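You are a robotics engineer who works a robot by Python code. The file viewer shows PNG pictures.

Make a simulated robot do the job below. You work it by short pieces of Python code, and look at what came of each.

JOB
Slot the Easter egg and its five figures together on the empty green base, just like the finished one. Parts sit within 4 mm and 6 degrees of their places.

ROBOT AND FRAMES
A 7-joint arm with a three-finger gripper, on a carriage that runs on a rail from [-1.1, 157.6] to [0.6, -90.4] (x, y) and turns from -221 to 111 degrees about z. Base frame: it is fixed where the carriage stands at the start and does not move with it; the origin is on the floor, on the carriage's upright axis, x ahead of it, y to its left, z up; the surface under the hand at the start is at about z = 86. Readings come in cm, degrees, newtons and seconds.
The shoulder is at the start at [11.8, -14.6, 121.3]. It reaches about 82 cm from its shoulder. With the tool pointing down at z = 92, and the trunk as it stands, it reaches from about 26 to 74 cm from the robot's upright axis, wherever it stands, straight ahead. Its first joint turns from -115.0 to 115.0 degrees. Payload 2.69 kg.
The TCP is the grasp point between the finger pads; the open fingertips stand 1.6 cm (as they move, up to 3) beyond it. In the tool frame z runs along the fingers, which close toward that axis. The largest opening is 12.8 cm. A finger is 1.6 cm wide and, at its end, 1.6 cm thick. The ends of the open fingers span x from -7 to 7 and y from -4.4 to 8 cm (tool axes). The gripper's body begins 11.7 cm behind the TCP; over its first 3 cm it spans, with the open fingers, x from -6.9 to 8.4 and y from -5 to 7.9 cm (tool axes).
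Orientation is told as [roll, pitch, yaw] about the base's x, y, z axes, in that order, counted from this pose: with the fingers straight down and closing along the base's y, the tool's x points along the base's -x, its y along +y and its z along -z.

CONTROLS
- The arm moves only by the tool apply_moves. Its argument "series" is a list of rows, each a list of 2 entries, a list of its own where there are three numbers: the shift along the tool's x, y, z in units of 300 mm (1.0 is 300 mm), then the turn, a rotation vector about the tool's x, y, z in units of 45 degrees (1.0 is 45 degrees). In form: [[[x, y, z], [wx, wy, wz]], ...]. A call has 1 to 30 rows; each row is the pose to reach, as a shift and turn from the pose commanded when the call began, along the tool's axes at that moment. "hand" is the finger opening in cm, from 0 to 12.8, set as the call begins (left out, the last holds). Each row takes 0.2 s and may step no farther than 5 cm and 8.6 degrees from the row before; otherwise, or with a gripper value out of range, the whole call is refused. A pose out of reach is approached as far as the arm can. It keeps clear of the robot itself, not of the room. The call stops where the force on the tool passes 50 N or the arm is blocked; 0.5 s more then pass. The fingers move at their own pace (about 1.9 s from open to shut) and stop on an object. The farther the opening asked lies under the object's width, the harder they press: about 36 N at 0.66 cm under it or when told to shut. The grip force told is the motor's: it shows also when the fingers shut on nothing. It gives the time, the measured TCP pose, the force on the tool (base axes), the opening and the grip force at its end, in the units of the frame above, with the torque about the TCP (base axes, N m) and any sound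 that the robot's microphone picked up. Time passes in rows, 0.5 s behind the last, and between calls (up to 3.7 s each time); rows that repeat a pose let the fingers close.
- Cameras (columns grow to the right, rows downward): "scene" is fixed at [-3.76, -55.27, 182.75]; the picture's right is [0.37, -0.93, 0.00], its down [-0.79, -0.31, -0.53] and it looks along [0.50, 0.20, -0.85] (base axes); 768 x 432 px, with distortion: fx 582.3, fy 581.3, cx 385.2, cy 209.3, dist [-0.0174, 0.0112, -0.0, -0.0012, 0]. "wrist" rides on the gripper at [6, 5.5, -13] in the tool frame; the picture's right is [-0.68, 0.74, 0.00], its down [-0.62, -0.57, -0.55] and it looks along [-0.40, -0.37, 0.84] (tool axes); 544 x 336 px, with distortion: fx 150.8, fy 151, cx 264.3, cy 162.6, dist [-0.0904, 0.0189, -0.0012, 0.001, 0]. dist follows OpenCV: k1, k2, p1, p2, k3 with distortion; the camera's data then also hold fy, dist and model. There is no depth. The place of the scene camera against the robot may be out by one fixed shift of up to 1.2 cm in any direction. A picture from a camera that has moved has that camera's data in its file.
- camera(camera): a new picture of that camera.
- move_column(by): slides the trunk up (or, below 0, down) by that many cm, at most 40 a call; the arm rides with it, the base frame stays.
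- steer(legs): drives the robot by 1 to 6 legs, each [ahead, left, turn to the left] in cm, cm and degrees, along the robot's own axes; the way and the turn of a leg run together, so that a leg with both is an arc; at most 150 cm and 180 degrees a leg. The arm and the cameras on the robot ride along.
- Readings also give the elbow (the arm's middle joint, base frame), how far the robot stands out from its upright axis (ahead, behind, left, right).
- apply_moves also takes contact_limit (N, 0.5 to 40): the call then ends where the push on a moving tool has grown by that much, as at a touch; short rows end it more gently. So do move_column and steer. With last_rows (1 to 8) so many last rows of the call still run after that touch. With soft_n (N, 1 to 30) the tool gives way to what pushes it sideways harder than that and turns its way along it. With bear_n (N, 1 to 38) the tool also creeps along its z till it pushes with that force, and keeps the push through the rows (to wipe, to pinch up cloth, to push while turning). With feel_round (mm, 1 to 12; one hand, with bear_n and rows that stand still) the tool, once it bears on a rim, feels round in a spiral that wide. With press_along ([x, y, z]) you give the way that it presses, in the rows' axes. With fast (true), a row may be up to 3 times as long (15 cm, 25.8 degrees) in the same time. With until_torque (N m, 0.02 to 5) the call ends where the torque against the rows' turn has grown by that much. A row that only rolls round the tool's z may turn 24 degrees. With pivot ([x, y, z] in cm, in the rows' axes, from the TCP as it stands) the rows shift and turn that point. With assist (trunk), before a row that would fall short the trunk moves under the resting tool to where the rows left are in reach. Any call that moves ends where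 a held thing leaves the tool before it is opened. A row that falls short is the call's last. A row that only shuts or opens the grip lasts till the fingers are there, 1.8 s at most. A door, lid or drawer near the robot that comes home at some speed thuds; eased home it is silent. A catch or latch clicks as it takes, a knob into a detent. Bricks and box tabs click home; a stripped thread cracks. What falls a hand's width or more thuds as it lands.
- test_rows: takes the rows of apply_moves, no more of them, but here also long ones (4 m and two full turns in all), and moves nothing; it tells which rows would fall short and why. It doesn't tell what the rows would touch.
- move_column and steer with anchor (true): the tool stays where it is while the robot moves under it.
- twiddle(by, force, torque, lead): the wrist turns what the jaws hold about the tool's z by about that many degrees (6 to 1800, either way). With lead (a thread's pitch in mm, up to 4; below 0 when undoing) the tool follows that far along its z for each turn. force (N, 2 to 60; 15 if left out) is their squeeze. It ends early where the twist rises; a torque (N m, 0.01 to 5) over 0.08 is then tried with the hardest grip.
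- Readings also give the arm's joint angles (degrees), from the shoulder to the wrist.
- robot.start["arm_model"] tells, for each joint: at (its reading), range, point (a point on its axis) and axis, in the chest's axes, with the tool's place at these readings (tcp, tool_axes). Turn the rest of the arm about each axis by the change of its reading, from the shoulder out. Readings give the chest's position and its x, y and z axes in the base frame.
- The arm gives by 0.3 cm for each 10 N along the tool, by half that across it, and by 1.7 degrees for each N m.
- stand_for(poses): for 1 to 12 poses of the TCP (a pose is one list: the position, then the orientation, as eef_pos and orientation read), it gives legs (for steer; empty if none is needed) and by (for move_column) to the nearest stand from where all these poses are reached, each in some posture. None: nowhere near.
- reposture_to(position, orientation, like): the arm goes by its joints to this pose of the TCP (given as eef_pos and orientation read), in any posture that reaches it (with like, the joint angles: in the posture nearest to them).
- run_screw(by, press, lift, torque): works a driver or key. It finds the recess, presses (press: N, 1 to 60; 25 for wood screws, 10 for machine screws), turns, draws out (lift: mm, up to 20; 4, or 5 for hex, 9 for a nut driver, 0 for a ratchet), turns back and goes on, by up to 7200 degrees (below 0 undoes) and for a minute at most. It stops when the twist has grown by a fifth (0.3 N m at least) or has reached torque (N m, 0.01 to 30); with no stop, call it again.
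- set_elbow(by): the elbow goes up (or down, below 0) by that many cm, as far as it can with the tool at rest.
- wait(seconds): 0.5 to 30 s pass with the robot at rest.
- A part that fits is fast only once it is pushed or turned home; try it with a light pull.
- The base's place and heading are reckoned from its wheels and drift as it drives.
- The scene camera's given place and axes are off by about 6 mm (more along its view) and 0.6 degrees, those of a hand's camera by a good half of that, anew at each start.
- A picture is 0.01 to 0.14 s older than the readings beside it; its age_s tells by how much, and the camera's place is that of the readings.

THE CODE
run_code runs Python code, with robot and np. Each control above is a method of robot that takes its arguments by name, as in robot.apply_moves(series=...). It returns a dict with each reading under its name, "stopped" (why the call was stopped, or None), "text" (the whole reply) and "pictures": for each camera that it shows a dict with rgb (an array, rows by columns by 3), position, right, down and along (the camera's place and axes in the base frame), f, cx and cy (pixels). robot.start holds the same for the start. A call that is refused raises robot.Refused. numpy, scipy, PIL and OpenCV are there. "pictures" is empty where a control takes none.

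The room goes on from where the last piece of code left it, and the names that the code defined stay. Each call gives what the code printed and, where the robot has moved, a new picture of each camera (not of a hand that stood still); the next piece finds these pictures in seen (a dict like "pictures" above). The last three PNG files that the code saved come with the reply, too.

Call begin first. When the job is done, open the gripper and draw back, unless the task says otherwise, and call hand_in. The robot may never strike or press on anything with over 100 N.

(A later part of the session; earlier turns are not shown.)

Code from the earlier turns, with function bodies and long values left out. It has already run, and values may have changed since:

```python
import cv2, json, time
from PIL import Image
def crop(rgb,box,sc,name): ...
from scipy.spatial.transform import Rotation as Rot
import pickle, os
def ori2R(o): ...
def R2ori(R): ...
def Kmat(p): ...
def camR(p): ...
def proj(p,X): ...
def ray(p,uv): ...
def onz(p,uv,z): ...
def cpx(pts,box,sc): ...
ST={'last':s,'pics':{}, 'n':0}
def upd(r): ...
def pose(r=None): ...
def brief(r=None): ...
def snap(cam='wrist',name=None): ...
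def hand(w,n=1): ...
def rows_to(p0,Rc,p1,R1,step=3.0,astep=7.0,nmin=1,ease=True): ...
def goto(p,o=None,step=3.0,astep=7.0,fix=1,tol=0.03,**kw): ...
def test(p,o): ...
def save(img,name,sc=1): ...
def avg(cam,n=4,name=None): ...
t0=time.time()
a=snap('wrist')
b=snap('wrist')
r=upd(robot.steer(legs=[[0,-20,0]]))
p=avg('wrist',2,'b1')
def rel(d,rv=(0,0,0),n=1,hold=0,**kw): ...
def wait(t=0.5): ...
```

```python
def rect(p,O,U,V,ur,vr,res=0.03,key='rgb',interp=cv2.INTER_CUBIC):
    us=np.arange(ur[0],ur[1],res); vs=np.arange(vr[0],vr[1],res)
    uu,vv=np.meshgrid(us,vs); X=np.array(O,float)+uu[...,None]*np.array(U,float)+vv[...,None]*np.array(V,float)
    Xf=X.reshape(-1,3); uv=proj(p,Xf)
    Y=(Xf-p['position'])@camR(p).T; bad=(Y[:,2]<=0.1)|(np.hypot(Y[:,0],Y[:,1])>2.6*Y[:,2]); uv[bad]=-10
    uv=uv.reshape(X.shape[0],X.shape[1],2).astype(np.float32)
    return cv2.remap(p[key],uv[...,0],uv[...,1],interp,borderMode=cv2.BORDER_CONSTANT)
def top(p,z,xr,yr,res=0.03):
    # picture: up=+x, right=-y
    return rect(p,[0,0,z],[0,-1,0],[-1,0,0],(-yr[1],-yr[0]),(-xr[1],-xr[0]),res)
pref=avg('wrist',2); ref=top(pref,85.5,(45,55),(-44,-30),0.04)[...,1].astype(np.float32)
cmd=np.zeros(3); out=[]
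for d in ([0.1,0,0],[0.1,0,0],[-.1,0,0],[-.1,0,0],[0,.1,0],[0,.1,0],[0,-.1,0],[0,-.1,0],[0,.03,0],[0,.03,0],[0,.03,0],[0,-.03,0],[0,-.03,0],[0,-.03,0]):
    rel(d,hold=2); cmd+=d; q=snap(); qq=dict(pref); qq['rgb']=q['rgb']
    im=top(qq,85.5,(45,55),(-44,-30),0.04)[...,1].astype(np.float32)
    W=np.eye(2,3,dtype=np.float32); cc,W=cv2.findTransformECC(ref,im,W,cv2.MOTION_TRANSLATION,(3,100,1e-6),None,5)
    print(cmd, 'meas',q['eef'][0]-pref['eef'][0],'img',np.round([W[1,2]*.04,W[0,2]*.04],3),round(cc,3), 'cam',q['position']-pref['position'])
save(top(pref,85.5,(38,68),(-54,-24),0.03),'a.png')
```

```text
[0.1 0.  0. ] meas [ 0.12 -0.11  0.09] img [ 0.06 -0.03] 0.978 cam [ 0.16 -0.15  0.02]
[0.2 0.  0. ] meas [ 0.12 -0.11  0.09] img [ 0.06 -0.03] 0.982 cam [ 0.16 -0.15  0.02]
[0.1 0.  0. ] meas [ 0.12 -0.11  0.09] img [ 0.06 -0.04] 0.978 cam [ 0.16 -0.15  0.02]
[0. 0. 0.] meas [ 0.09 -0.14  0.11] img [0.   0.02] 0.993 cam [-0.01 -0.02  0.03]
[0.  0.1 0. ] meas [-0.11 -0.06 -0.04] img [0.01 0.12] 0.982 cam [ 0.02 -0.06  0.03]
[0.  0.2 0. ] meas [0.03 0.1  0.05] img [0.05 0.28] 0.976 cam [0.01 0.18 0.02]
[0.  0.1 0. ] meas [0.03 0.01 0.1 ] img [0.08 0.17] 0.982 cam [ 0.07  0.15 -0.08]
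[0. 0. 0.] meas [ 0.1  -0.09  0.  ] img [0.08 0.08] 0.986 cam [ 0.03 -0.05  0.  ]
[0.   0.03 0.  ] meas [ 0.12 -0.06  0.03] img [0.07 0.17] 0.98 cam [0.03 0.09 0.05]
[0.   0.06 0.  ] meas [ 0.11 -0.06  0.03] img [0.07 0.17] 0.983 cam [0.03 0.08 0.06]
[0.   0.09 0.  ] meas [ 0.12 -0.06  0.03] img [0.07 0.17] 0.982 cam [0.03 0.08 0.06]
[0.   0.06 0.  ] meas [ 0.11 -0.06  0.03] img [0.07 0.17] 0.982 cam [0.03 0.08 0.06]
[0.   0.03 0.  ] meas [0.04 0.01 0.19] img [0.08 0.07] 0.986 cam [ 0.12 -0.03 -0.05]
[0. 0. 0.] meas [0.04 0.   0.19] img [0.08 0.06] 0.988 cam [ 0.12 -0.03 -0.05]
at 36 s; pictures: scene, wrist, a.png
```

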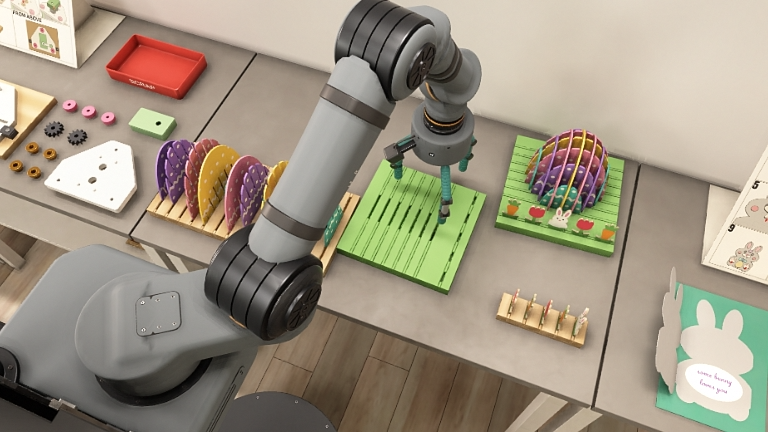

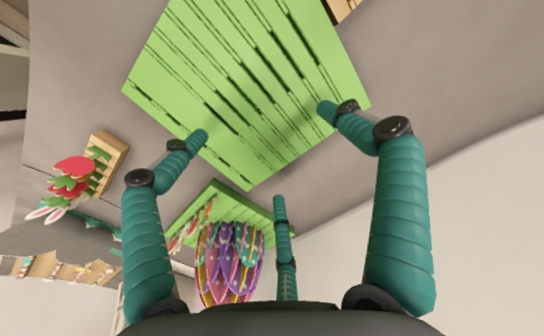

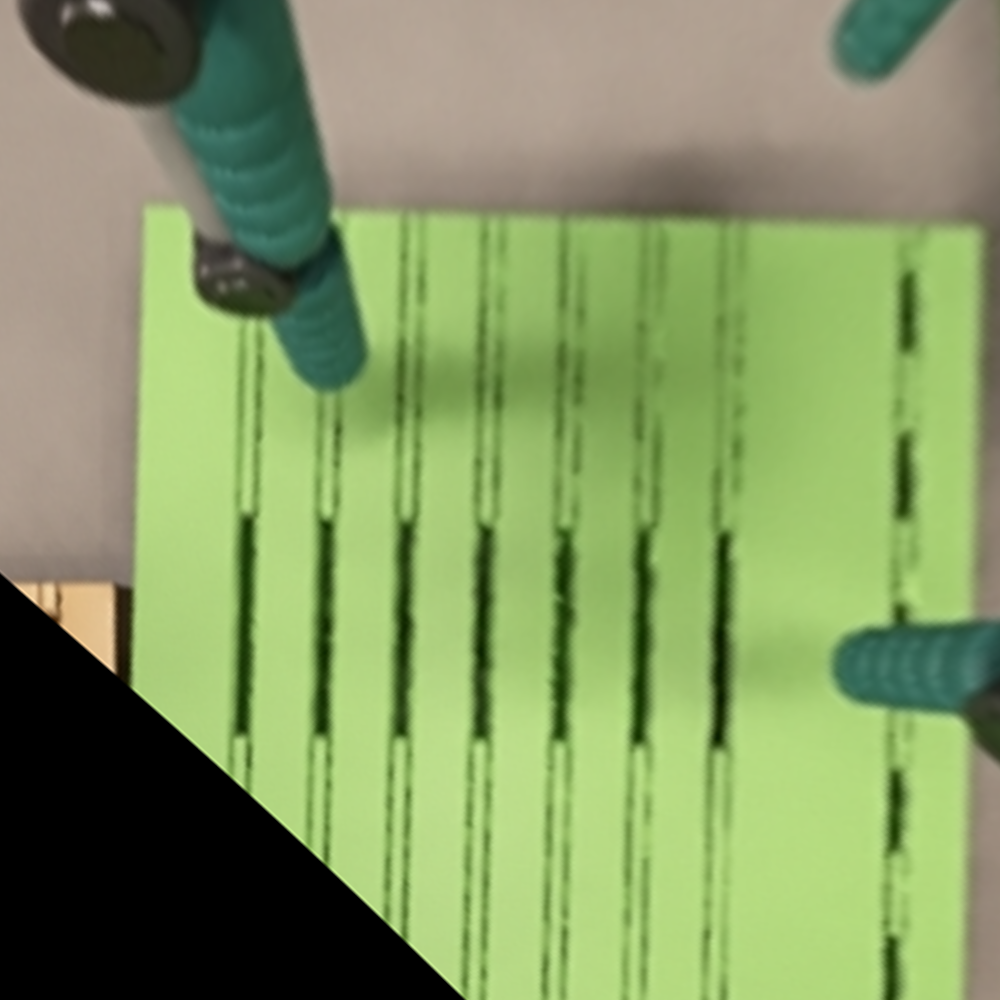

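```python
CMD={'p':None,'R':None}
def sync():
    CMD['p'],CMD['R']=pose()
def run_rows(targets,**kw):
    # targets: list of (p,R) absolute commanded poses
    p0,Rc=CMD['p'],CMD['R']
    rows=[[list(map(float,Rc.T@(p-p0)/30)),list(map(float,Rot.from_matrix(Rc.T@R).as_rotvec(degrees=True)/45))] for p,R in targets]
    r=upd(robot.apply_moves(series=rows,**kw))
    if r['stopped'] or any(k in kw for k in('soft_n','bear_n')): sync()
    else: CMD['p'],CMD['R']=np.array(targets[-1][0],float),targets[-1][1]
    return r
def interp(p0,Ra,p1,Rb,step=3.,astep=7.,nmin=1):
    rv=Rot.from_matrix(Ra.T@Rb).as_rotvec()
    n=int(max(nmin,np.ceil(np.linalg.norm(p1-p0)/step-1e-6),np.ceil(np.degrees(np.linalg.norm(rv))/astep-1e-6)))
    return [(p0+(p1-p0)*k/n,Ra@Rot.from_rotvec(rv*k/n).as_matrix()) for k in range(1,n+1)]
def asR(o): return CMD['R'] if o is None else (np.array(o) if np.ndim(o)==2 else ori2R(o))
def go(p,o=None,step=3.,astep=7.,hold=1,**kw):
    T=interp(CMD['p'],CMD['R'],np.array(p,float),asR(o),step,astep); T+= [T[-1]]*hold
    while T:
        r=run_rows(T[:30],**kw); T=T[30:]
        if r['stopped']: print('STOP',r['stopped']); break
    e=pose()[0]-CMD['p']
    if np.linalg.norm(e)>0.5: print('far from cmd',e, r['text'][-300:])
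    return r
def err():
    p,R=pose(); return np.r_[p-CMD['p'],Rot.from_matrix(R@CMD['R'].T).as_rotvec(degrees=True)]
CAMT=np.array([6,5.5,-13.])
def view(name,n=2):
    p=avg('wrist',n); p['cmd']=(CMD['p'].copy(),CMD['R'].copy()); p['q']=ST['last']['joint angles']
    ST['pics'][name]=p; pickle.dump(p,open(f'pic_{name}.pkl','wb')); return p
sync()
B=np.array([51.8,-39.7])
i=0
for yaw,z in [(0,97),(45,99),(90,103),(90,97),(-45,97),(-90,97),(-90,103),(-135,104),(-180,104),(0,108)]:
    R=ori2R([0,0,yaw]); off=R@np.array([-3.2,-3.0,0])
    if abs(yaw-np.round(R2ori(CMD['R'])[2]))>170 and i>0: go([B[0],B[1],106],[0,0,-90])
    go([B[0]+off[0],B[1]+off[1],z],R,hold=2); view(f'c{i}'); print(i,yaw,z,err(),ST['last']['joint angles']); i+=1
def sheet(names,name,cols=3,sc=1):
    ims=[ST['pics'][n]['rgb'] if isinstance(n,str) else n for n in names]
    while len(ims)%cols: ims.append(np.zeros_like(ims[0]))
    save(np.vstack([np.hstack(ims[k:k+cols]) for k in range(0,len(ims),cols)]),name,sc)
sheet([f'c{k}' for k in range(10)],'a.png')
```

```text
0 0 97 [ 0.01 -0.08 -0.09 -0.3   0.   -0.1 ] [53.0, -38.9, 45.7, 94.7, -12.5, 46.0, -25.5]
1 45 99 [-0.15 -0.07 -0.17 -0.21 -0.07  0.1 ] [52.0, -42.1, 43.5, 93.7, -13.2, 49.6, -67.9]
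2 90 103 [-0.09  0.07 -0.2  -0.3  -0.    0.1 ] [52.2, -46.6, 36.1, 96.9, -14.9, 54.8, -110.0]
3 90 97 [ 0.05  0.08 -0.13 -0.3   0.    0.  ] [55.7, -51.1, 45.2, 96.8, -12.0, 44.3, -105.8]
4 -45 97 [-0.06 -0.11 -0.08 -0.28  0.   -0.1 ] [57.8, -41.9, 44.0, 100.7, -10.8, 41.0, 18.7]
5 -90 97 [ 0.02 -0.01 -0.06 -0.1  -0.2  -0.4 ] [56.7, -40.8, 39.3, 111.7, -8.6, 33.2, 66.0]
6 -90 103 [ 0.11 -0.08  0.08 -0.2  -0.3  -0.1 ] [55.2, -38.8, 30.1, 110.1, -12.1, 45.9, 61.9]
7 -135 104 [-0.06 -0.15 -0.16 -0.21 -0.21 -0.1 ] [50.6, -37.1, 24.2, 118.1, -11.8, 43.5, 110.8]
8 -180 104 [ 0.05  0.04 -0.12 -0.3   0.1   0.  ] [41.4, -30.2, 23.2, 120.2, -11.5, 42.6, 158.2]
9 0 108 [-0.03 -0.12 -0.18 -0.1  -0.1  -0.  ] [51.8, -37.1, 33.6, 88.7, -18.5, 67.6, -33.1]
at 59 s; pictures: scene, wrist, a.png
```

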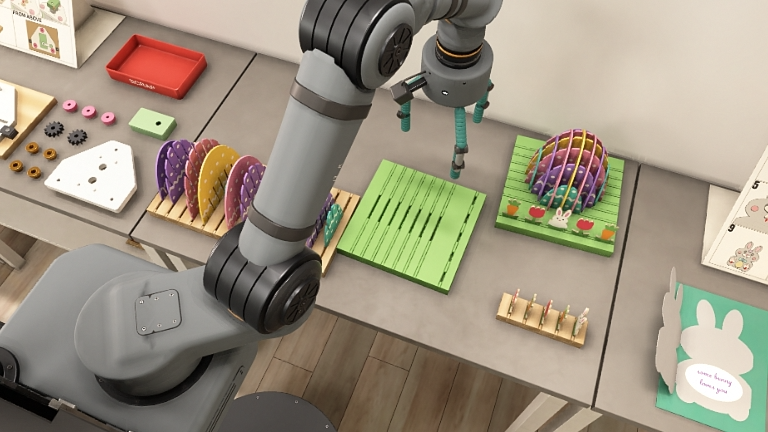

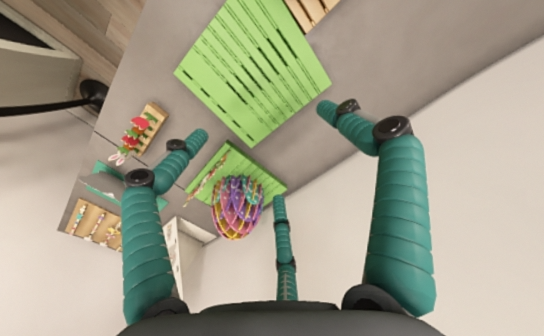

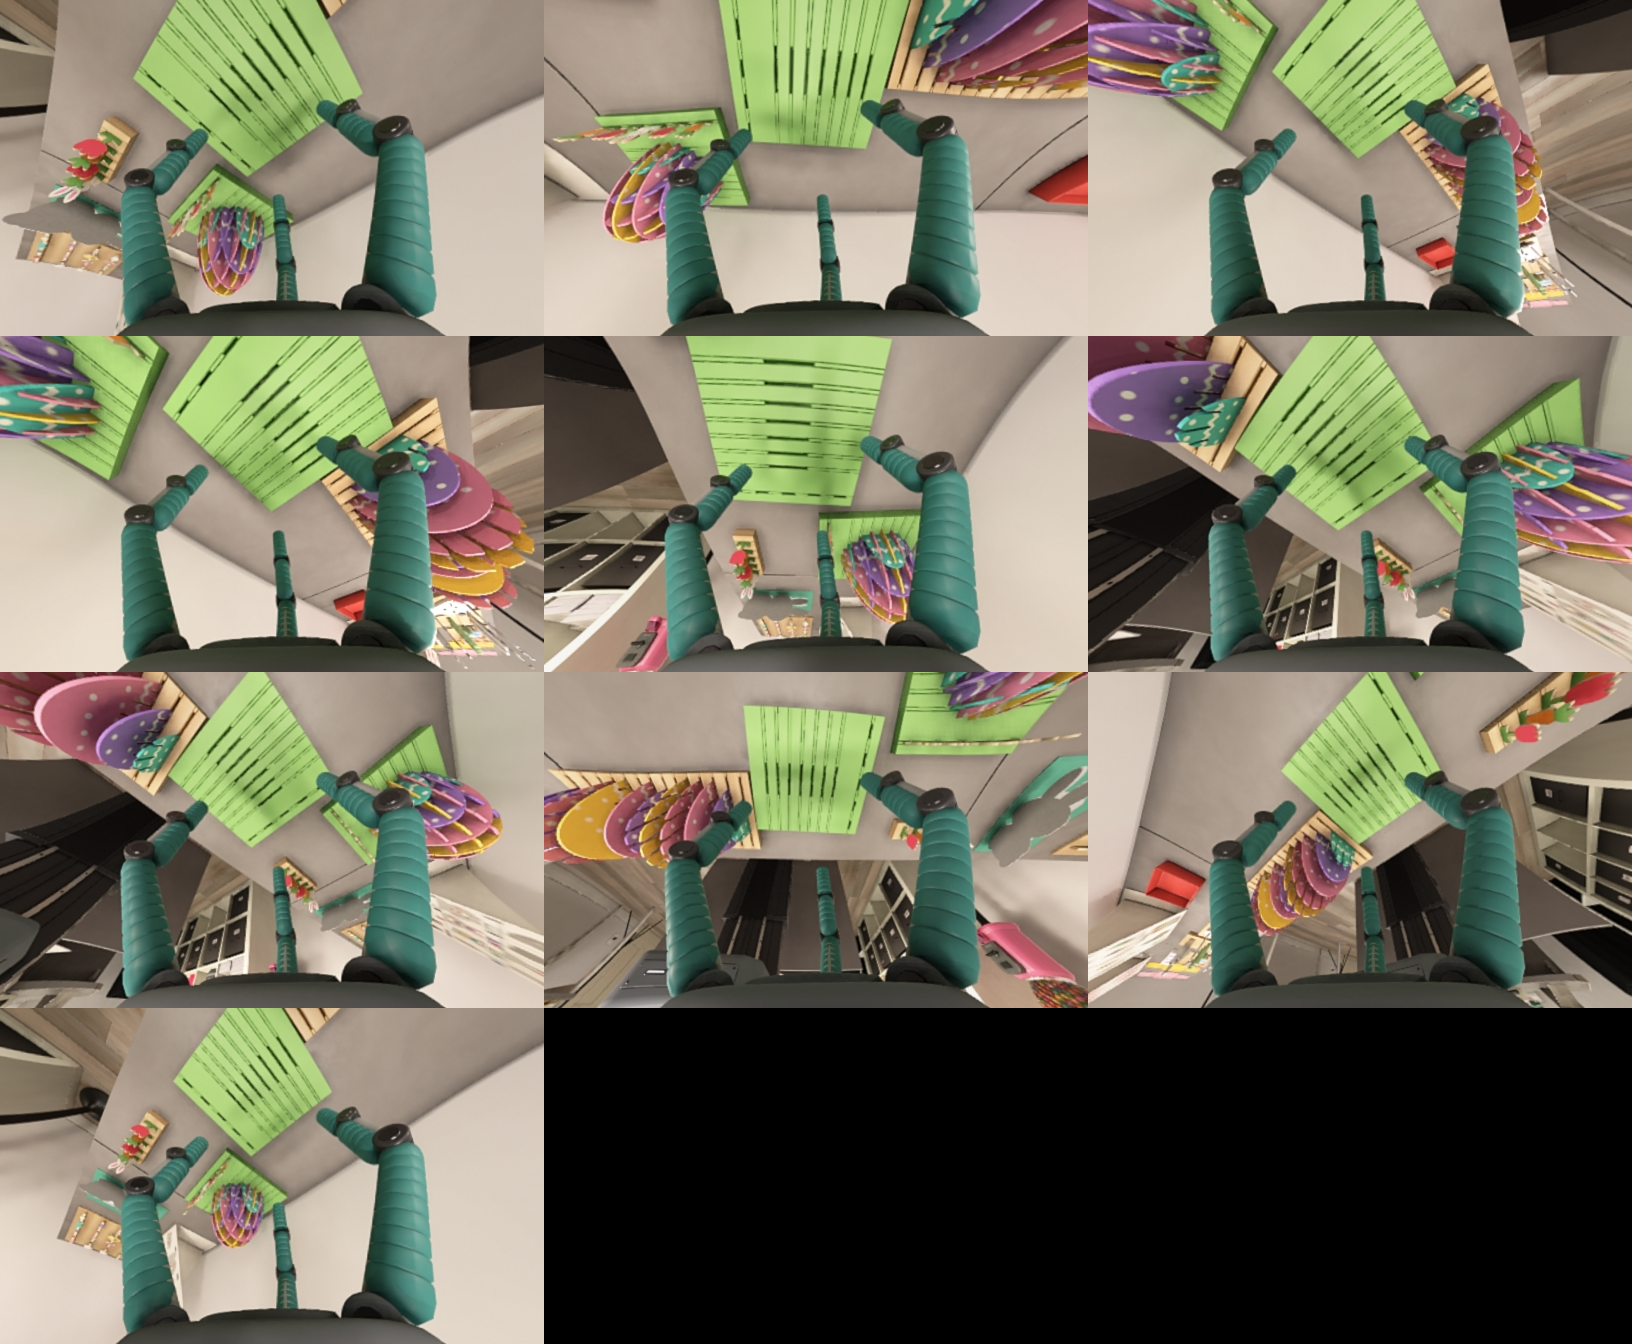

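```python
ims=[top(ST['pics'][f'c{k}'],87.7,(38,66),(-54,-26),0.052) for k in (0,1,3,4,5,7,8,2,9)]
sheet(ims,'a.png')
# hand-eye as given
for k in range(10):
    p=ST['pics'][f'c{k}']; P,R=p['eef']; print(R.T@(p['position']-P), Rot.from_matrix(R.T@camR(p).T).as_rotvec(degrees=True))
```

```text
[  5.93   5.43 -12.79] [-16.72 -38.24 128.01]
[  6.05   5.34 -12.76] [-17.05 -38.36 128.01]
[  6.23   5.32 -12.91] [-16.84 -38.18 127.96]
[  6.05   5.55 -12.79] [-16.9  -38.09 128.11]
[  5.83   5.42 -12.79] [-16.83 -37.93 128.13]
[  5.87   5.5  -12.83] [-16.88 -38.2  128.03]
[  5.83   5.49 -12.78] [-16.79 -38.27 128.06]
[  5.93   5.61 -12.83] [-16.95 -38.16 128.12]
[  5.94   5.7  -12.77] [-16.75 -38.28 127.96]
[  5.88   5.41 -12.74] [-16.75 -37.99 128.14]
at 59 s; pictures: a.png
```

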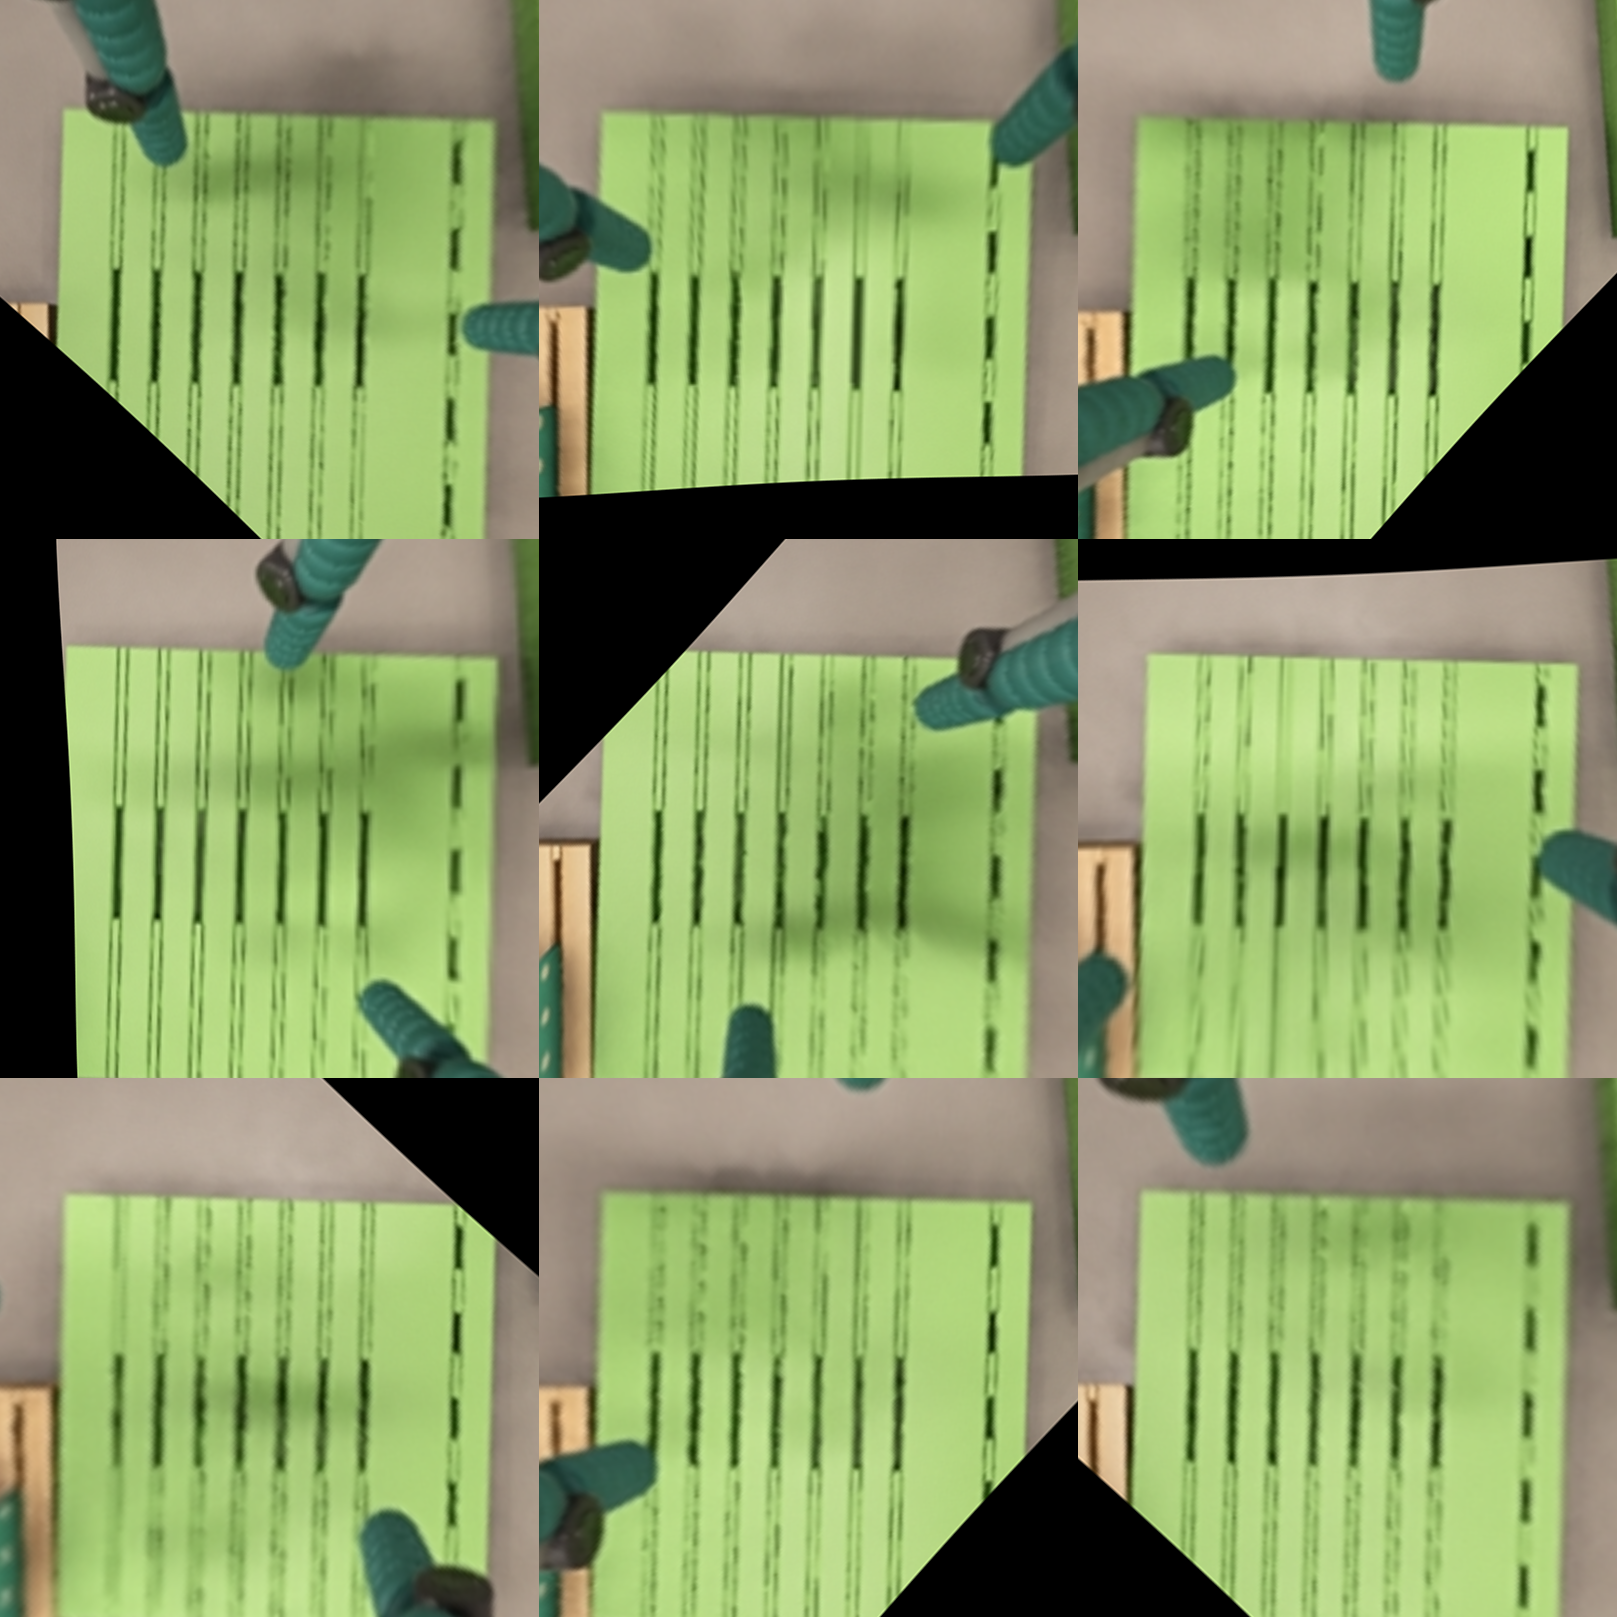

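```python
B=np.array([48.8,-40.0])
i=10
for dx,dy,z,o in [(-3,-8,104,[0,0,0]),(8,-3,112,[0,0,0]),(0,-4,100,[20,0,0]),(2,-2,100,[0,20,0]),(2,-3,102,[15,20,0]),(0,-4,104,[-15,0,0]),(0,-3,104,[0,-15,0]),(2,-4,93,[0,0,0]),(0,-3,93,[0,0,-90]),(0,-2,94,[0,0,45])]:
    t=test([B[0]+dx,B[1]+dy,z],o)
    if 'every row' not in t: print(i,t); continue
    go([B[0]+dx,B[1]+dy,z],o,hold=2); view(f'c{i}'); print(i,err(),ST['last']['contact_force']); i+=1
go([50,-44,108],[0,0,0])
NC=i
sheet([f'c{k}' for k in range(10,NC)],'a.png')
```

```text
10 [ 0.18 -0.17 -0.05 -0.2  -0.1  -0.  ] [0.4, 0.7, -0.1]
11 [ 0.21  0.07  0.06 -0.2   0.   -0.1 ] [-0.4, -0.6, -0.3]
12 [ 0.01 -0.06 -0.13 -0.3   0.   -0.2 ] [-0.1, 0.2, -0.6]
13 [ 0.06 -0.1  -0.13 -0.47  0.1  -0.33] [0.2, 0.1, 0.0]
14 [-0.02 -0.13 -0.18 -0.28 -0.1   0.  ] [-0.6, -0.7, -0.8]
15 [-0.03 -0.11 -0.25 -0.4   0.2  -0.1 ] [-0.5, -0.2, 0.2]
16 [ 0.01  0.01 -0.11 -0.48 -0.    0.07] [-0.2, 0.4, 0.2]
17 [ 0.03 -0.22 -0.17 -0.3   0.1   0.1 ] [0.5, 0.0, 0.4]
18 [ 0.01 -0.17 -0.15 -0.2   0.1  -0.  ] [0.3, -0.2, 0.8]
19 [ 0.07 -0.05 -0.15 -0.42  0.28  0.  ] [0.5, -0.7, 0.4]
at 82 s; pictures: scene, wrist, a.png
```

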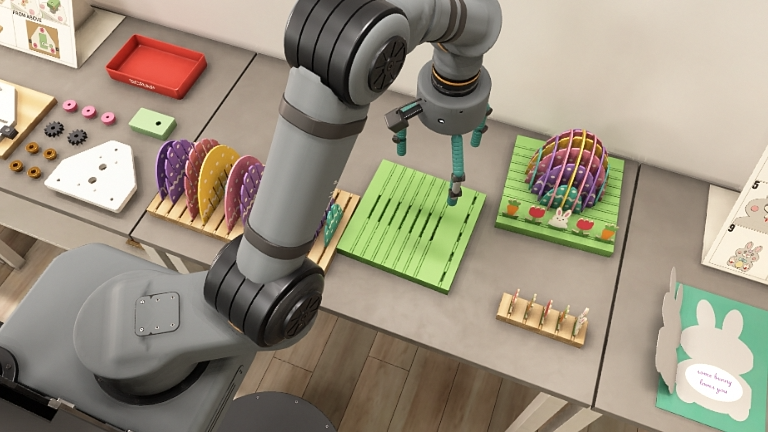

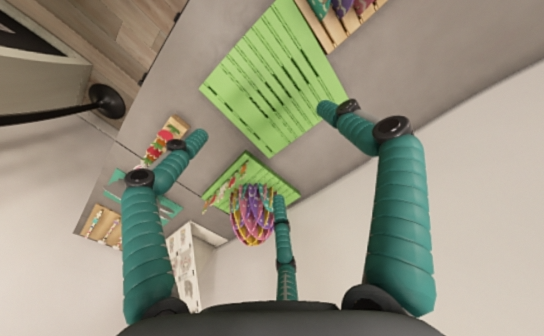

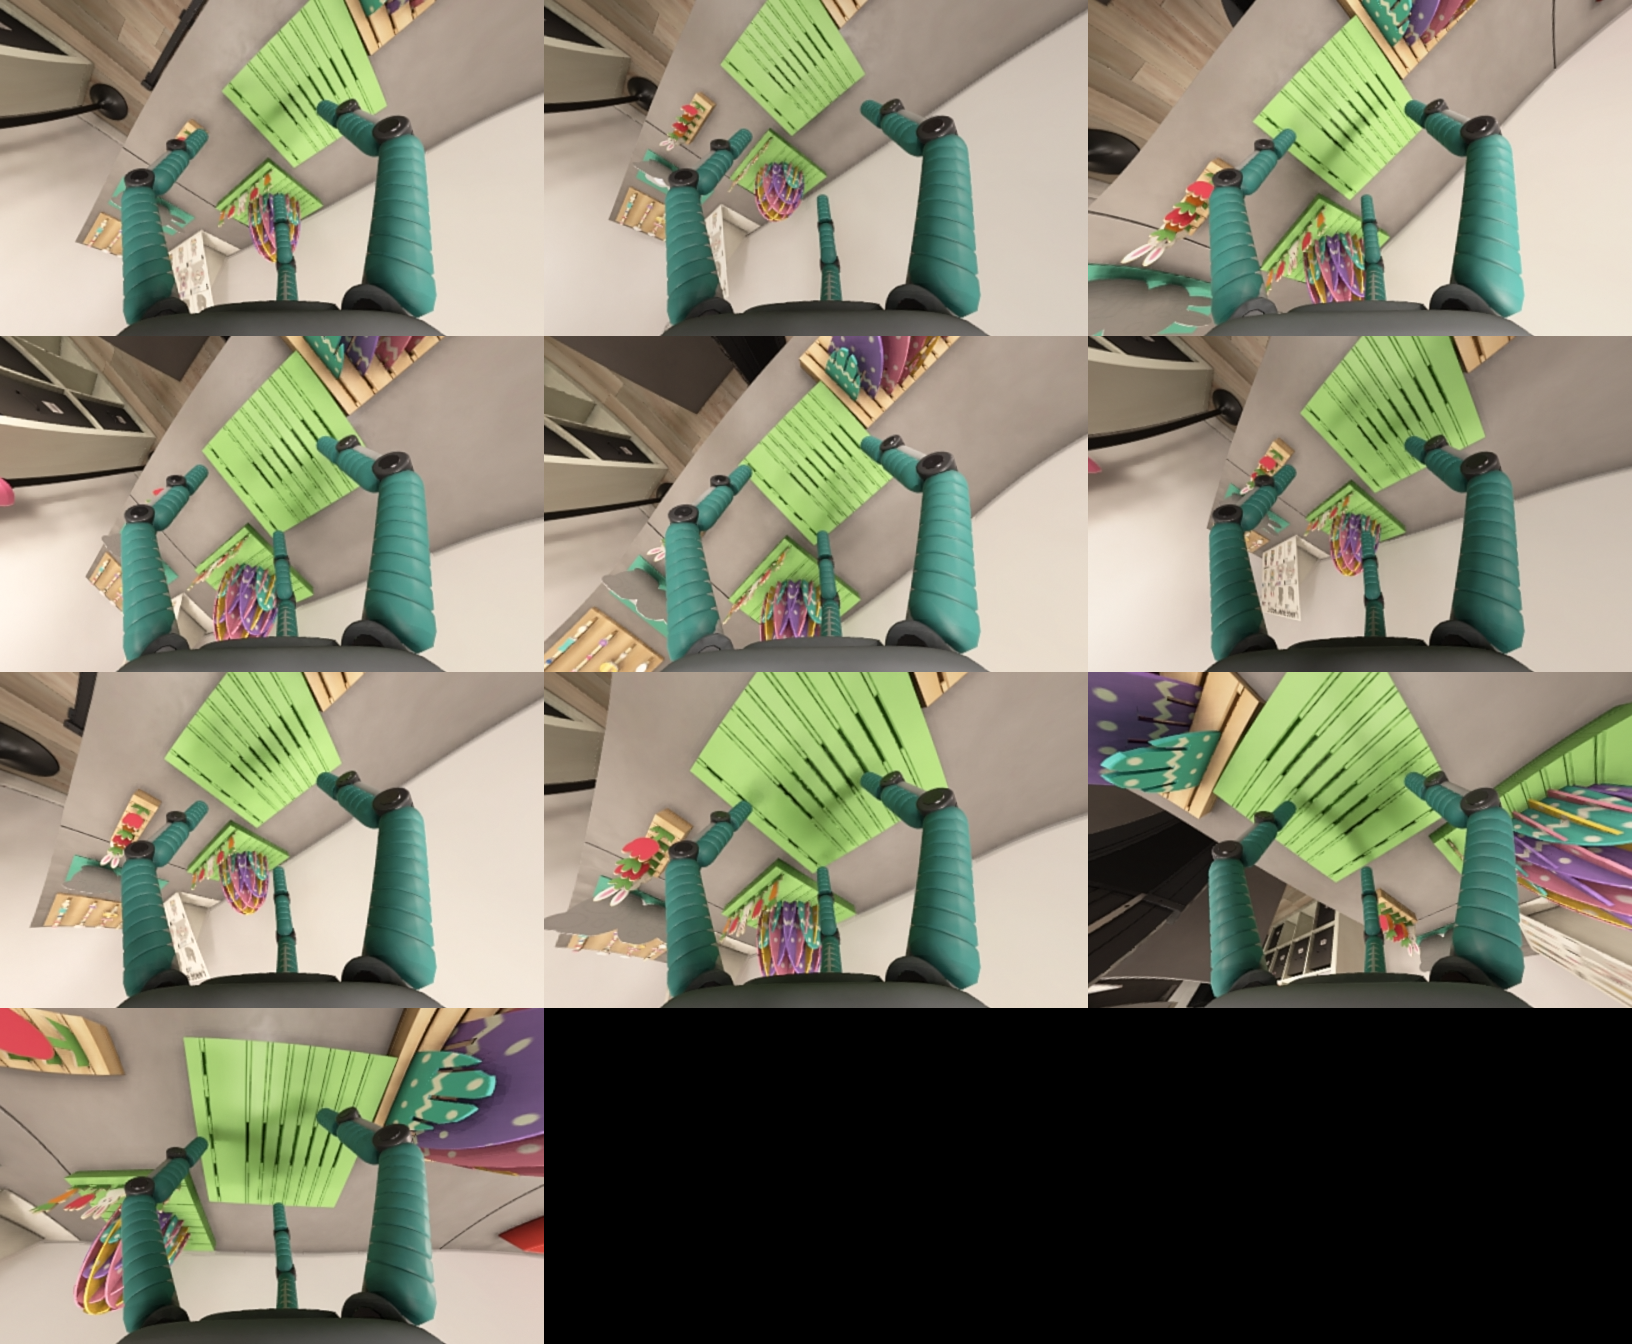

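```python
from scipy.optimize import least_squares
from scipy.ndimage import map_coordinates, gaussian_filter1d
PC=ST['pics']
names=[f'c{k}' for k in range(NC)]
HE0t=np.mean([PC[n]['eef'][1].T@(PC[n]['position']-PC[n]['eef'][0]) for n in names],0)
HE0R=Rot.from_matrix([PC[n]['eef'][1].T@camR(PC[n]).T for n in names]).mean().as_matrix()
print(HE0t,HE0R.T)
def toolpose(p):
    P1,R1=p['eef']; R2=camR(p).T@HE0R.T
    R=Rot.from_matrix([R1,R2]).mean().as_matrix(); P2=p['position']-R@HE0t
    return (P1+P2)/2,R
HE={'t':HE0t.copy(),'R':HE0R.copy()}
def mkcam(p,P,R,he=None):
    he=he or HE; q=dict(p); q['position']=P+R@he['t']; M=(R@he['R']).T
    q['right'],q['down'],q['along']=M; q['tool']=(P,R); return q
def cam(p):
    if isinstance(p,str): p=PC[p]
    P,R=p.get('fit',None) or toolpose(p); return mkcam(p,P,R)
def frameR(th,tx=0,ty=0): return Rot.from_euler('xyz',[tx,ty,th],degrees=True).as_matrix()
def samp(c,X,key='rgbf'):
    sh=X.shape[:-1]; uv=proj(c,X.reshape(-1,3)); im=c[key] if key in c else c['rgb'].astype(np.float32)
    Y=(X.reshape(-1,3)-c['position'])@camR(c).T
    ok=(uv[:,0]>1)&(uv[:,0]<im.shape[1]-2)&(uv[:,1]>1)&(uv[:,1]<im.shape[0]-2)&(Y[:,2]>0.5)&(np.hypot(Y[:,0],Y[:,1])<2.6*Y[:,2])
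    u=np.where(ok[:,None],uv,0).astype(np.float32)
    v=cv2.remap(im,u[:,0].reshape(-1,sh[-1]),u[:,1].reshape(-1,sh[-1]),cv2.INTER_LINEAR).reshape(*sh,3)
    return v,ok.reshape(sh)
def isgreen(v): return (v[...,1]>v[...,0]*1.06)&(v[...,0]>v[...,2]*1.15)&(v[...,1]>110)
G=dict(pitch=2.13,hl=2.95,fv=-11.15,fp=4.45,fh=1.1,up=11.2,um=-11.2,vp=9.3,vm=-13.1)
GK=list(G)
BASE={'O':np.array([48.8,-38.4,87.7]),'R':frameR(-1.3)}
def featval(f,G):
    t=f[0]
    if t=='slot': return f[1]*G['pitch']
    if t=='end': return f[1]*G['hl']
    if t=='fig': return G['fv']
    if t=='fend': return f[1]*G['fp']+f[2]*G['fh']
    return G[t]
def meas_base(c,O,Rb,G,rng=0.8,skip=()):
    out=[]; ts=np.arange(-rng,rng+.001,0.025)
    def prof(u,v,ax,wd=0.):
        L=np.zeros((3,len(ts),3)); L[...,0]=u; L[...,1]=v; L[...,ax]+=ts; L[...,1-ax]+=np.array([-wd,0,wd])[:,None]
        val,ok=samp(c,O+L@Rb.T); return val.mean(0),ok.all()
    def add(f,u,v,ax,t):
        L=np.array([u,v,0.]); L[ax]+=t; out.append((f,ax,proj(c,O+Rb@L)[0]))
    def ridge(f,u,v):
        val,ok=prof(u,v,1,0.2)
        if not ok or not(isgreen(val[0]) and isgreen(val[-1])): return
        g=val[:,1]; bg=np.linspace(g[:3].mean(),g[-3:].mean(),len(g)); d=(bg-g)/bg
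        if d.max()<0.3: return
        w=np.clip(d-0.2*d.max(),0,None); add(f,u,v,1,(w*ts).sum()/w.sum())
    def step(f,u,v,ax,sg,kind):
        val,ok=prof(u,v,ax,0.05 if kind=='dark' else 0.25)
        if not ok: return
        ins,outs=(val[-4:].mean(0),val[:4].mean(0)) if sg>0 else (val[:4].mean(0),val[-4:].mean(0))
        if kind=='dark':
            if not(ins[1]>ins[0]*1.06 and ins[0]>ins[2]*1.15 and ins[1]>90) or outs[1]>ins[1]*.7 or outs[2]>outs[0]*1.2+8: return
            g=val[:,1]
        else:
            if not isgreen(ins) or not(outs[0]>outs[1]>outs[2]*0.98 and outs[0]>100 and outs[0]-outs[2]<45): return
            g=val[:,1]-val[:,2]*0.5-val[:,0]*.5
        a,b=g[:4].mean(),g[-4:].mean(); n=(g-a)/(b-a)
        k=np.where((n[:-1]<.5)&(n[1:]>=.5))[0]
        if len(k)!=1: return
        k=k[0]; add(f,u,v,ax,ts[k]+0.025*(.5-n[k])/(n[k+1]-n[k]))
    for i in range(-3,4):
        if i in skip: continue
        for u in (-2,-1,0,1,2): ridge(('slot',i),u,i*G['pitch'])
        for sg in (-1,1): step(('end',sg),sg*G['hl'],i*G['pitch'],0,sg,'dark')
    if 'fig' not in skip:
      for j in range(-2,3):
        for du in(-.4,.4): ridge(('fig',),j*G['fp']+du,G['fv'])
        for sg in (-1,1): step(('fend',j,sg),j*G['fp']+sg*G['fh'],G['fv'],0,sg,'dark')
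    for v in [(i+.5)*G['pitch'] for i in range(-5,4)]+[-12.2,8.4]:
        step(('up',),G['up'],v,0,-1,'edge'); step(('um',),G['um'],v,0,1,'edge')
    for u in np.arange(-10,10.1,1.25):
        step(('vp',),u,G['vp'],1,-1,'edge'); step(('vm',),u,G['vm'],1,1,'edge')
    return out
def camrays(c,uv):
    return ray(c,uv)@camR(c).T
def dpose(P,R,d): return P+d[:3],Rot.from_rotvec(d[3:6],degrees=True).as_matrix()@R
def bundle(names,rng,first=False):
    global G
    D=[]
    for n in names:
        c=cam(n); m=meas_base(c,BASE['O'],BASE['R'],G,rng)
        D.append((toolpose(PC[n]),[x[0] for x in m],np.array([x[1] for x in m]),camrays(c,np.array([x[2] for x in m]))))
    def unpack(x):
        he={'t':HE0t+x[:3],'R':Rot.from_rotvec(x[3:6],degrees=True).as_matrix()@HE0R}
        return he,x[6:9],frameR(x[9],x[10],x[11]),dict(zip(GK,x[12:12+len(GK)])),x[12+len(GK):].reshape(-1,6)
    def res(x,split=False):
        he,O,Rb,g,dv=unpack(x); rr=[]
        for (tp,fs,ax,rays),d in zip(D,dv):
            P,R=dpose(*tp,d); C=Rb.T@(P+R@he['t']-O); dr=rays@(Rb.T@R@he['R']).T
            L=C+dr*(-C[2]/dr[:,2])[:,None]
            rr.append((L[np.arange(len(L)),ax]-np.array([featval(f,g) for f in fs]))/(0.03*C[2]/22))
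        if split: return rr
        return np.r_[np.concatenate(rr),(dv/np.array([.045]*3+[.08]*3)).ravel(),x[:6]/.5,x[10:12]/.2]
    e=Rot.from_matrix(BASE['R']).as_euler('xyz',degrees=True)
    x0=np.r_[HE['t']-HE0t,Rot.from_matrix(HE['R']@HE0R.T).as_rotvec(degrees=True),BASE['O'],e[2],e[0],e[1],[G[k] for k in GK],np.zeros(6*len(names))]
    sol=least_squares(res,x0,loss='soft_l1',f_scale=2,max_nfev=25)
    he,O,Rb,g,dv=unpack(sol.x); HE.update(he); BASE.update(O=O,R=Rb); G.update(g)
    for n,d,dd in zip(names,dv,D): PC[n]['fit']=dpose(*dd[0],d)
    cov=np.linalg.inv(sol.jac.T@sol.jac); sd=np.sqrt(np.diag(cov))
    print('he',sol.x[:6],'sd',sd[:6]); print('base',sol.x[6:12],'sd',sd[6:12]); print({k:round(v,3) for k,v in G.items()})
    rr=res(sol.x,True); print([(len(r),round(np.std(r),1)) for r in rr]); print('dv rms',np.sqrt((dv**2).mean(0)))
    return dv
t0=time.time()
bundle(names,0.9); dv=bundle(names,0.7); print(time.time()-t0); print(dv)
```

```text
[  5.98   5.44 -12.82] [[-0.68  0.74 -0.  ]
 [-0.62 -0.57 -0.55]
 [-0.4  -0.37  0.84]]
he [ 0.22 -0.17  0.06 -0.18 -0.22  0.1 ] sd [0.02 0.02 0.07 0.04 0.03 0.14]
base [ 48.73 -38.37  88.05  -1.66   0.13   0.05] sd [0.02 0.02 0.07 0.13 0.04 0.04]
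{'pitch': np.float64(2.094), 'hl': np.float64(2.884), 'fv': np.float64(-10.971), 'fp': np.float64(4.38), 'fh': np.float64(1.073), 'up': np.float64(11.052), 'um': np.float64(-11.011), 'vp': np.float64(9.239), 'vm': np.float64(-12.857)}
[(97, np.float64(0.8)), (90, np.float64(1.0)), (76, np.float64(0.7)), (69, np.float64(0.6)), (93, np.float64(0.9)), (97, np.float64(1.3)), (103, np.float64(1.1)), (107, np.float64(1.1)), (103, np.float64(0.9)), (112, np.float64(1.1)), (103, np.float64(1.1)), (98, np.float64(0.7)), (86, np.float64(1.7)), (96, np.float64(0.8)), (89, np.float64(0.9)), (107, np.float64(1.0)), (105, np.float64(1.0)), (88, np.float64(1.1)), (76, np.float64(1.4)), (83, np.float64(0.8))]
dv rms [0.04 0.04 0.03 0.04 0.05 0.07]
he [ 0.22 -0.18  0.05 -0.2  -0.2   0.08] sd [0.02 0.02 0.07 0.04 0.03 0.13]
base [ 48.73 -38.37  88.04  -1.64   0.15   0.06] sd [0.02 0.02 0.07 0.13 0.04 0.04]
{'pitch': np.float64(2.095), 'hl': np.float64(2.875), 'fv': np.float64(-10.975), 'fp': np.float64(4.384), 'fh': np.float64(1.076), 'up': np.float64(11.056), 'um': np.float64(-11.016), 'vp': np.float64(9.244), 'vm': np.float64(-12.861)}
[(101, np.float64(0.6)), (91, np.float64(0.7)), (92, np.float64(0.8)), (86, np.float64(0.8)), (95, np.float64(0.9)), (98, np.float64(1.3)), (102, np.float64(1.0)), (109, np.float64(0.8)), (104, np.float64(0.8)), (112, np.float64(0.6)), (107, np.float64(0.9)), (109, np.float64(0.6)), (100, np.float64(1.0)), (100, np.float64(0.7)), (98, np.float64(0.8)), (109, np.float64(0.9)), (109, np.float64(0.8)), (99, np.float64(1.2)), (93, np.float64(1.6)), (106, np.float64(1.0))]
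dv rms [0.04 0.04 0.03 0.05 0.05 0.08]
15.148208856582642
[[-0.06  0.04  0.04  0.    0.03  0.02]
 [ 0.04  0.07  0.03  0.05 -0.02  0.04]
 [-0.   -0.02  0.06  0.   -0.05 -0.05]
 [ 0.01 -0.08  0.04  0.02 -0.09 -0.1 ]
 [-0.05  0.04 -0.03  0.03  0.01  0.07]
 [-0.02 -0.07 -0.04 -0.07 -0.05  0.21]
 [-0.    0.    0.02 -0.01 -0.09  0.06]
 [-0.02  0.05  0.03  0.04  0.05 -0.12]
 [-0.07 -0.02 -0.02 -0.01 -0.   -0.1 ]
 [ 0.03 -0.01 -0.01  0.   -0.04 -0.01]
 [ 0.05  0.07 -0.02 -0.01 -0.   -0.01]
 [-0.01 -0.04 -0.01 -0.05  0.01 -0.  ]
 [ 0.08 -0.02  0.01 -0.02  0.04 -0.11]
 [-0.   -0.01  0.03  0.01  0.06  0.08]
 [ 0.01  0.01 -0.01  0.01  0.   -0.01]
 [-0.01  0.02  0.03  0.11 -0.    0.02]
 [ 0.03 -0.03 -0.02 -0.03  0.01 -0.04]
 [-0.02 -0.02 -0.02 -0.07  0.07  0.  ]
 [ 0.04  0.05 -0.04 -0.1  -0.04  0.09]
 [-0.05 -0.03 -0.07  0.    0.14 -0.01]]
at 82 s; pictures: none, as the robot has not moved
```

```python
go([50,-40,114],[0,0,0])
i=0
for pos,o in [([46,-27,114],[0,0,0]),([46,-17,114],[0,0,0]),([46,-7,114],[0,0,0]),([46,3,114],[0,0,0]),([46,3,114],[0,0,-90]),([46,-7,114],[0,0,-90]),([46,-17,114],[0,0,-90]),([46,-27,114],[0,0,-90]),([46,-27,114],[0,0,-135])]:
    t=test(pos,o)
    if 'every row' not in t: print(i,t); continue
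    go(pos,o,hold=2); view(f'r{i}'); print(i,err(),ST['last']['joint angles']); i+=1
sheet([f'r{k}' for k in range(i)],'a.png')
```

```text
0 [ 0.06 -0.04 -0.23 -0.3   0.1   0.1 ] [46.5, -55.4, 8.7, 113.3, -18.9, 68.1, -9.7]
1 [ 0.08  0.11 -0.19 -0.3   0.1   0.1 ] [34.9, -59.4, 9.1, 112.8, -18.9, 68.4, 5.8]
2 [ 0.13  0.06 -0.29 -0.3   0.1   0.1 ] [23.0, -60.4, 13.6, 106.5, -19.7, 70.7, 17.9]
3 [ 0.05  0.01 -0.36 -0.3   0.1   0.1 ] [13.4, -60.9, 22.0, 93.6, -21.5, 76.2, 26.1]
4 [ 0.07  0.03 -0.35 -0.2   0.   -0.3 ] [9.1, -55.6, 19.9, 97.0, -20.9, 74.6, 116.0]
5 [ 0.2   0.15 -0.17 -0.1   0.1  -0.  ] [22.6, -59.8, 13.4, 106.7, -19.6, 70.7, 107.7]
6 [ 0.05  0.05 -0.05 -0.1   0.1  -0.  ] [33.1, -56.9, 8.3, 113.5, -19.0, 68.6, 95.2]
7 [-0.08  0.03 -0.05 -0.1   0.1  -0.1 ] [43.2, -51.2, 7.1, 114.8, -18.9, 68.4, 79.5]
8 [-0.06 -0.02 -0.16 -0.21  0.07  0.  ] [40.6, -47.6, 6.2, 116.5, -18.7, 67.5, 123.7]
at 99 s; pictures: scene, wrist, a.png
```

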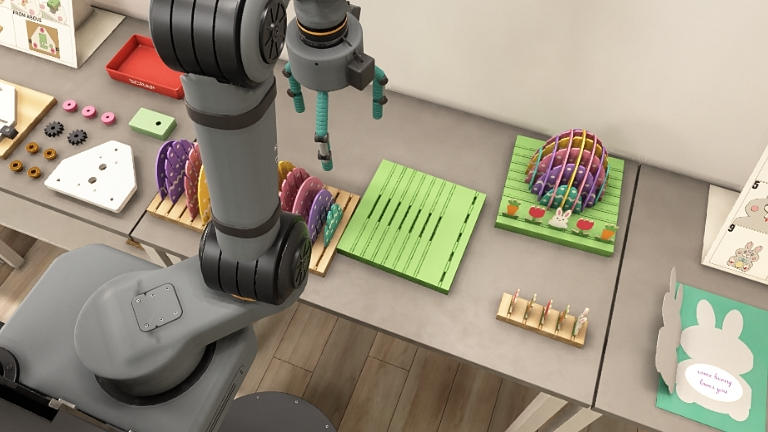

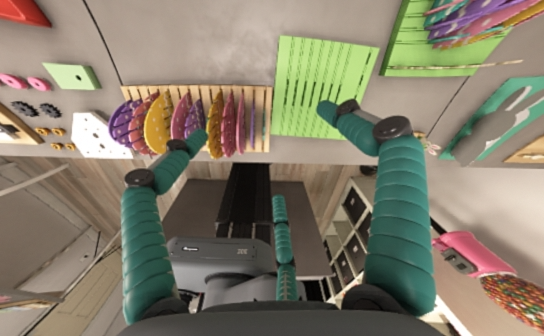

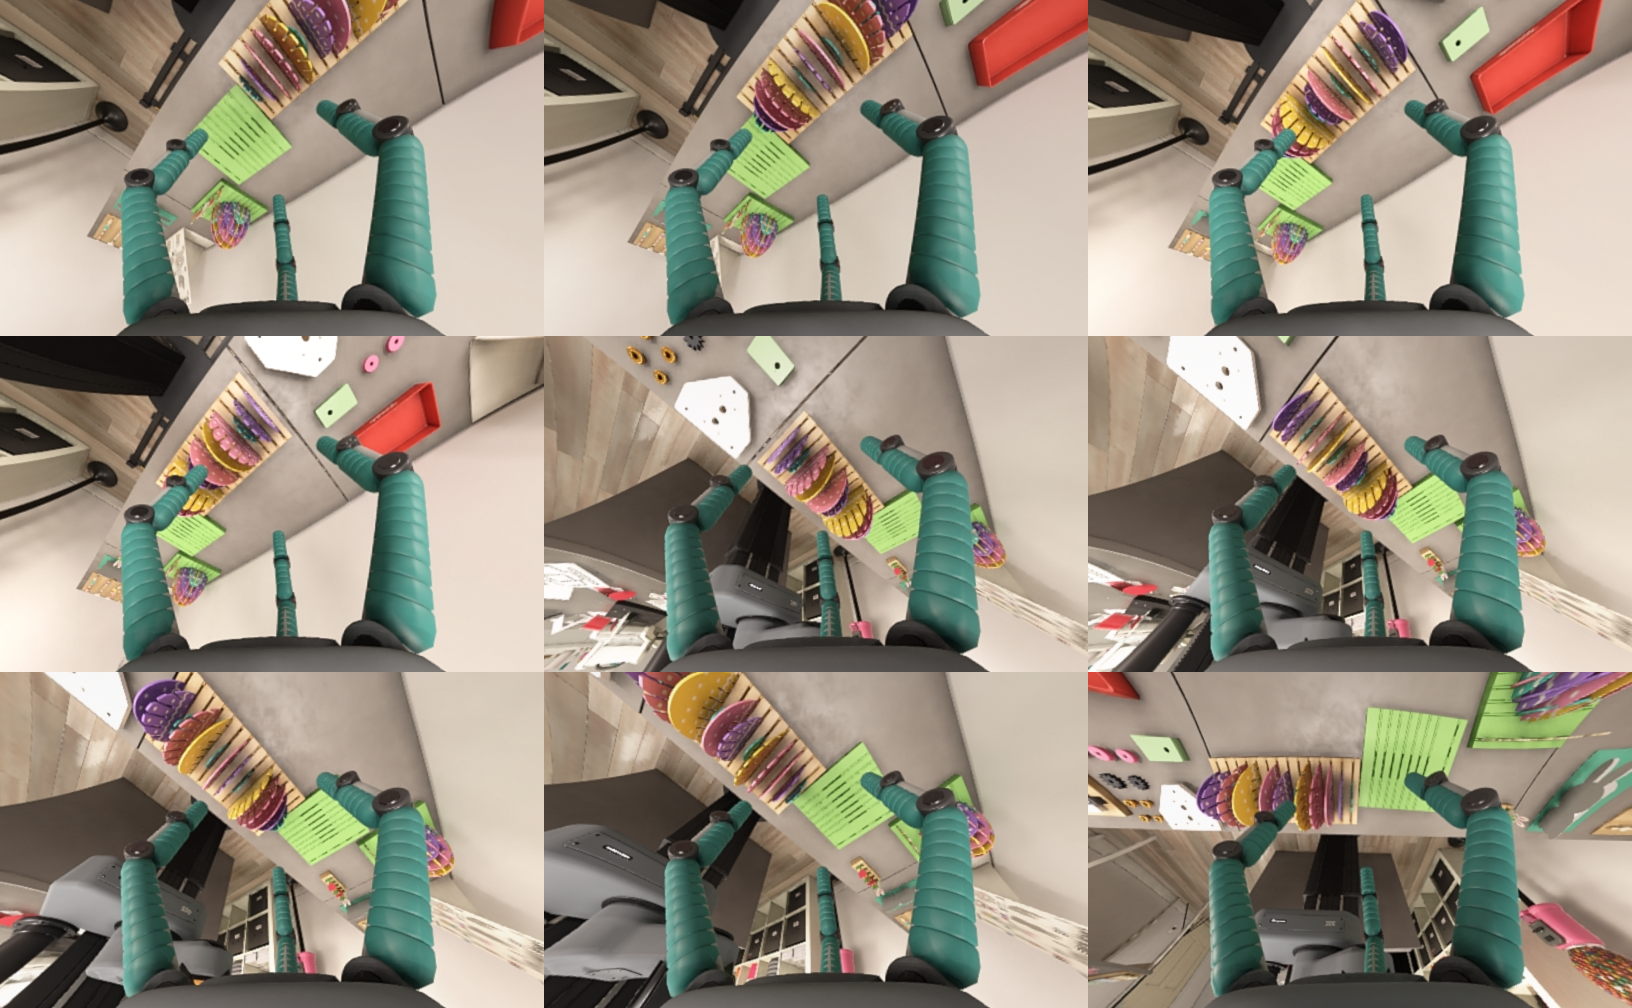

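```python
def grid(im,ur,vr,res,step=1,lab=2,col=(255,255,255),su=1,sv=1,alpha=.3):
    im=im.copy(); ov=im.copy()
    for u in np.arange(np.ceil(ur[0]/step)*step,ur[1],step):
        x=int(round((u-ur[0])/res)); cv2.line(ov,(x,0),(x,im.shape[0]),col,1)
    for v in np.arange(np.ceil(vr[0]/step)*step,vr[1],step):
        y=int(round((v-vr[0])/res)); cv2.line(ov,(0,y),(im.shape[1],y),col,1)
    im=cv2.addWeighted(ov,alpha,im,1-alpha,0)
    for u in np.arange(np.ceil(ur[0]/lab)*lab,ur[1],lab):
        cv2.putText(im,f'{su*u+0:g}',(int((u-ur[0])/res)+2,11),cv2.FONT_HERSHEY_SIMPLEX,.4,(0,0,255),1)
    for v in np.arange(np.ceil(vr[0]/lab)*lab,vr[1],lab):
        cv2.putText(im,f'{sv*v+0:g}',(1,int((v-vr[0])/res)-2),cv2.FONT_HERSHEY_SIMPLEX,.4,(0,0,255),1)
    return im
def topg(c,z,xr,yr,res,step=2,lab=2):
    return grid(top(c,z,xr,yr,res),(-yr[1],-yr[0]),(-xr[1],-xr[0]),res,step,lab,su=-1,sv=-1)
ims=[topg(cam(f'r{k}'),88,(29,53),(-31,13),0.055) for k in (0,1,2,3,5,7)]
sheet(ims,'a.png',2)
def front(c,y,xr,zr,res,step=1,lab=2):
    return grid(rect(c,[0,y,0],[1,0,0],[0,0,-1],xr,(-zr[1],-zr[0]),res),xr,(-zr[1],-zr[0]),res,step,lab,sv=-1)
sheet([front(cam(n),-24.3,(32,52),(85,105),.04) for n in ('c5','c6','c7','c18','c19','c1')],'b.png')
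```

```text
at 99 s; pictures: a.png, b.png
```

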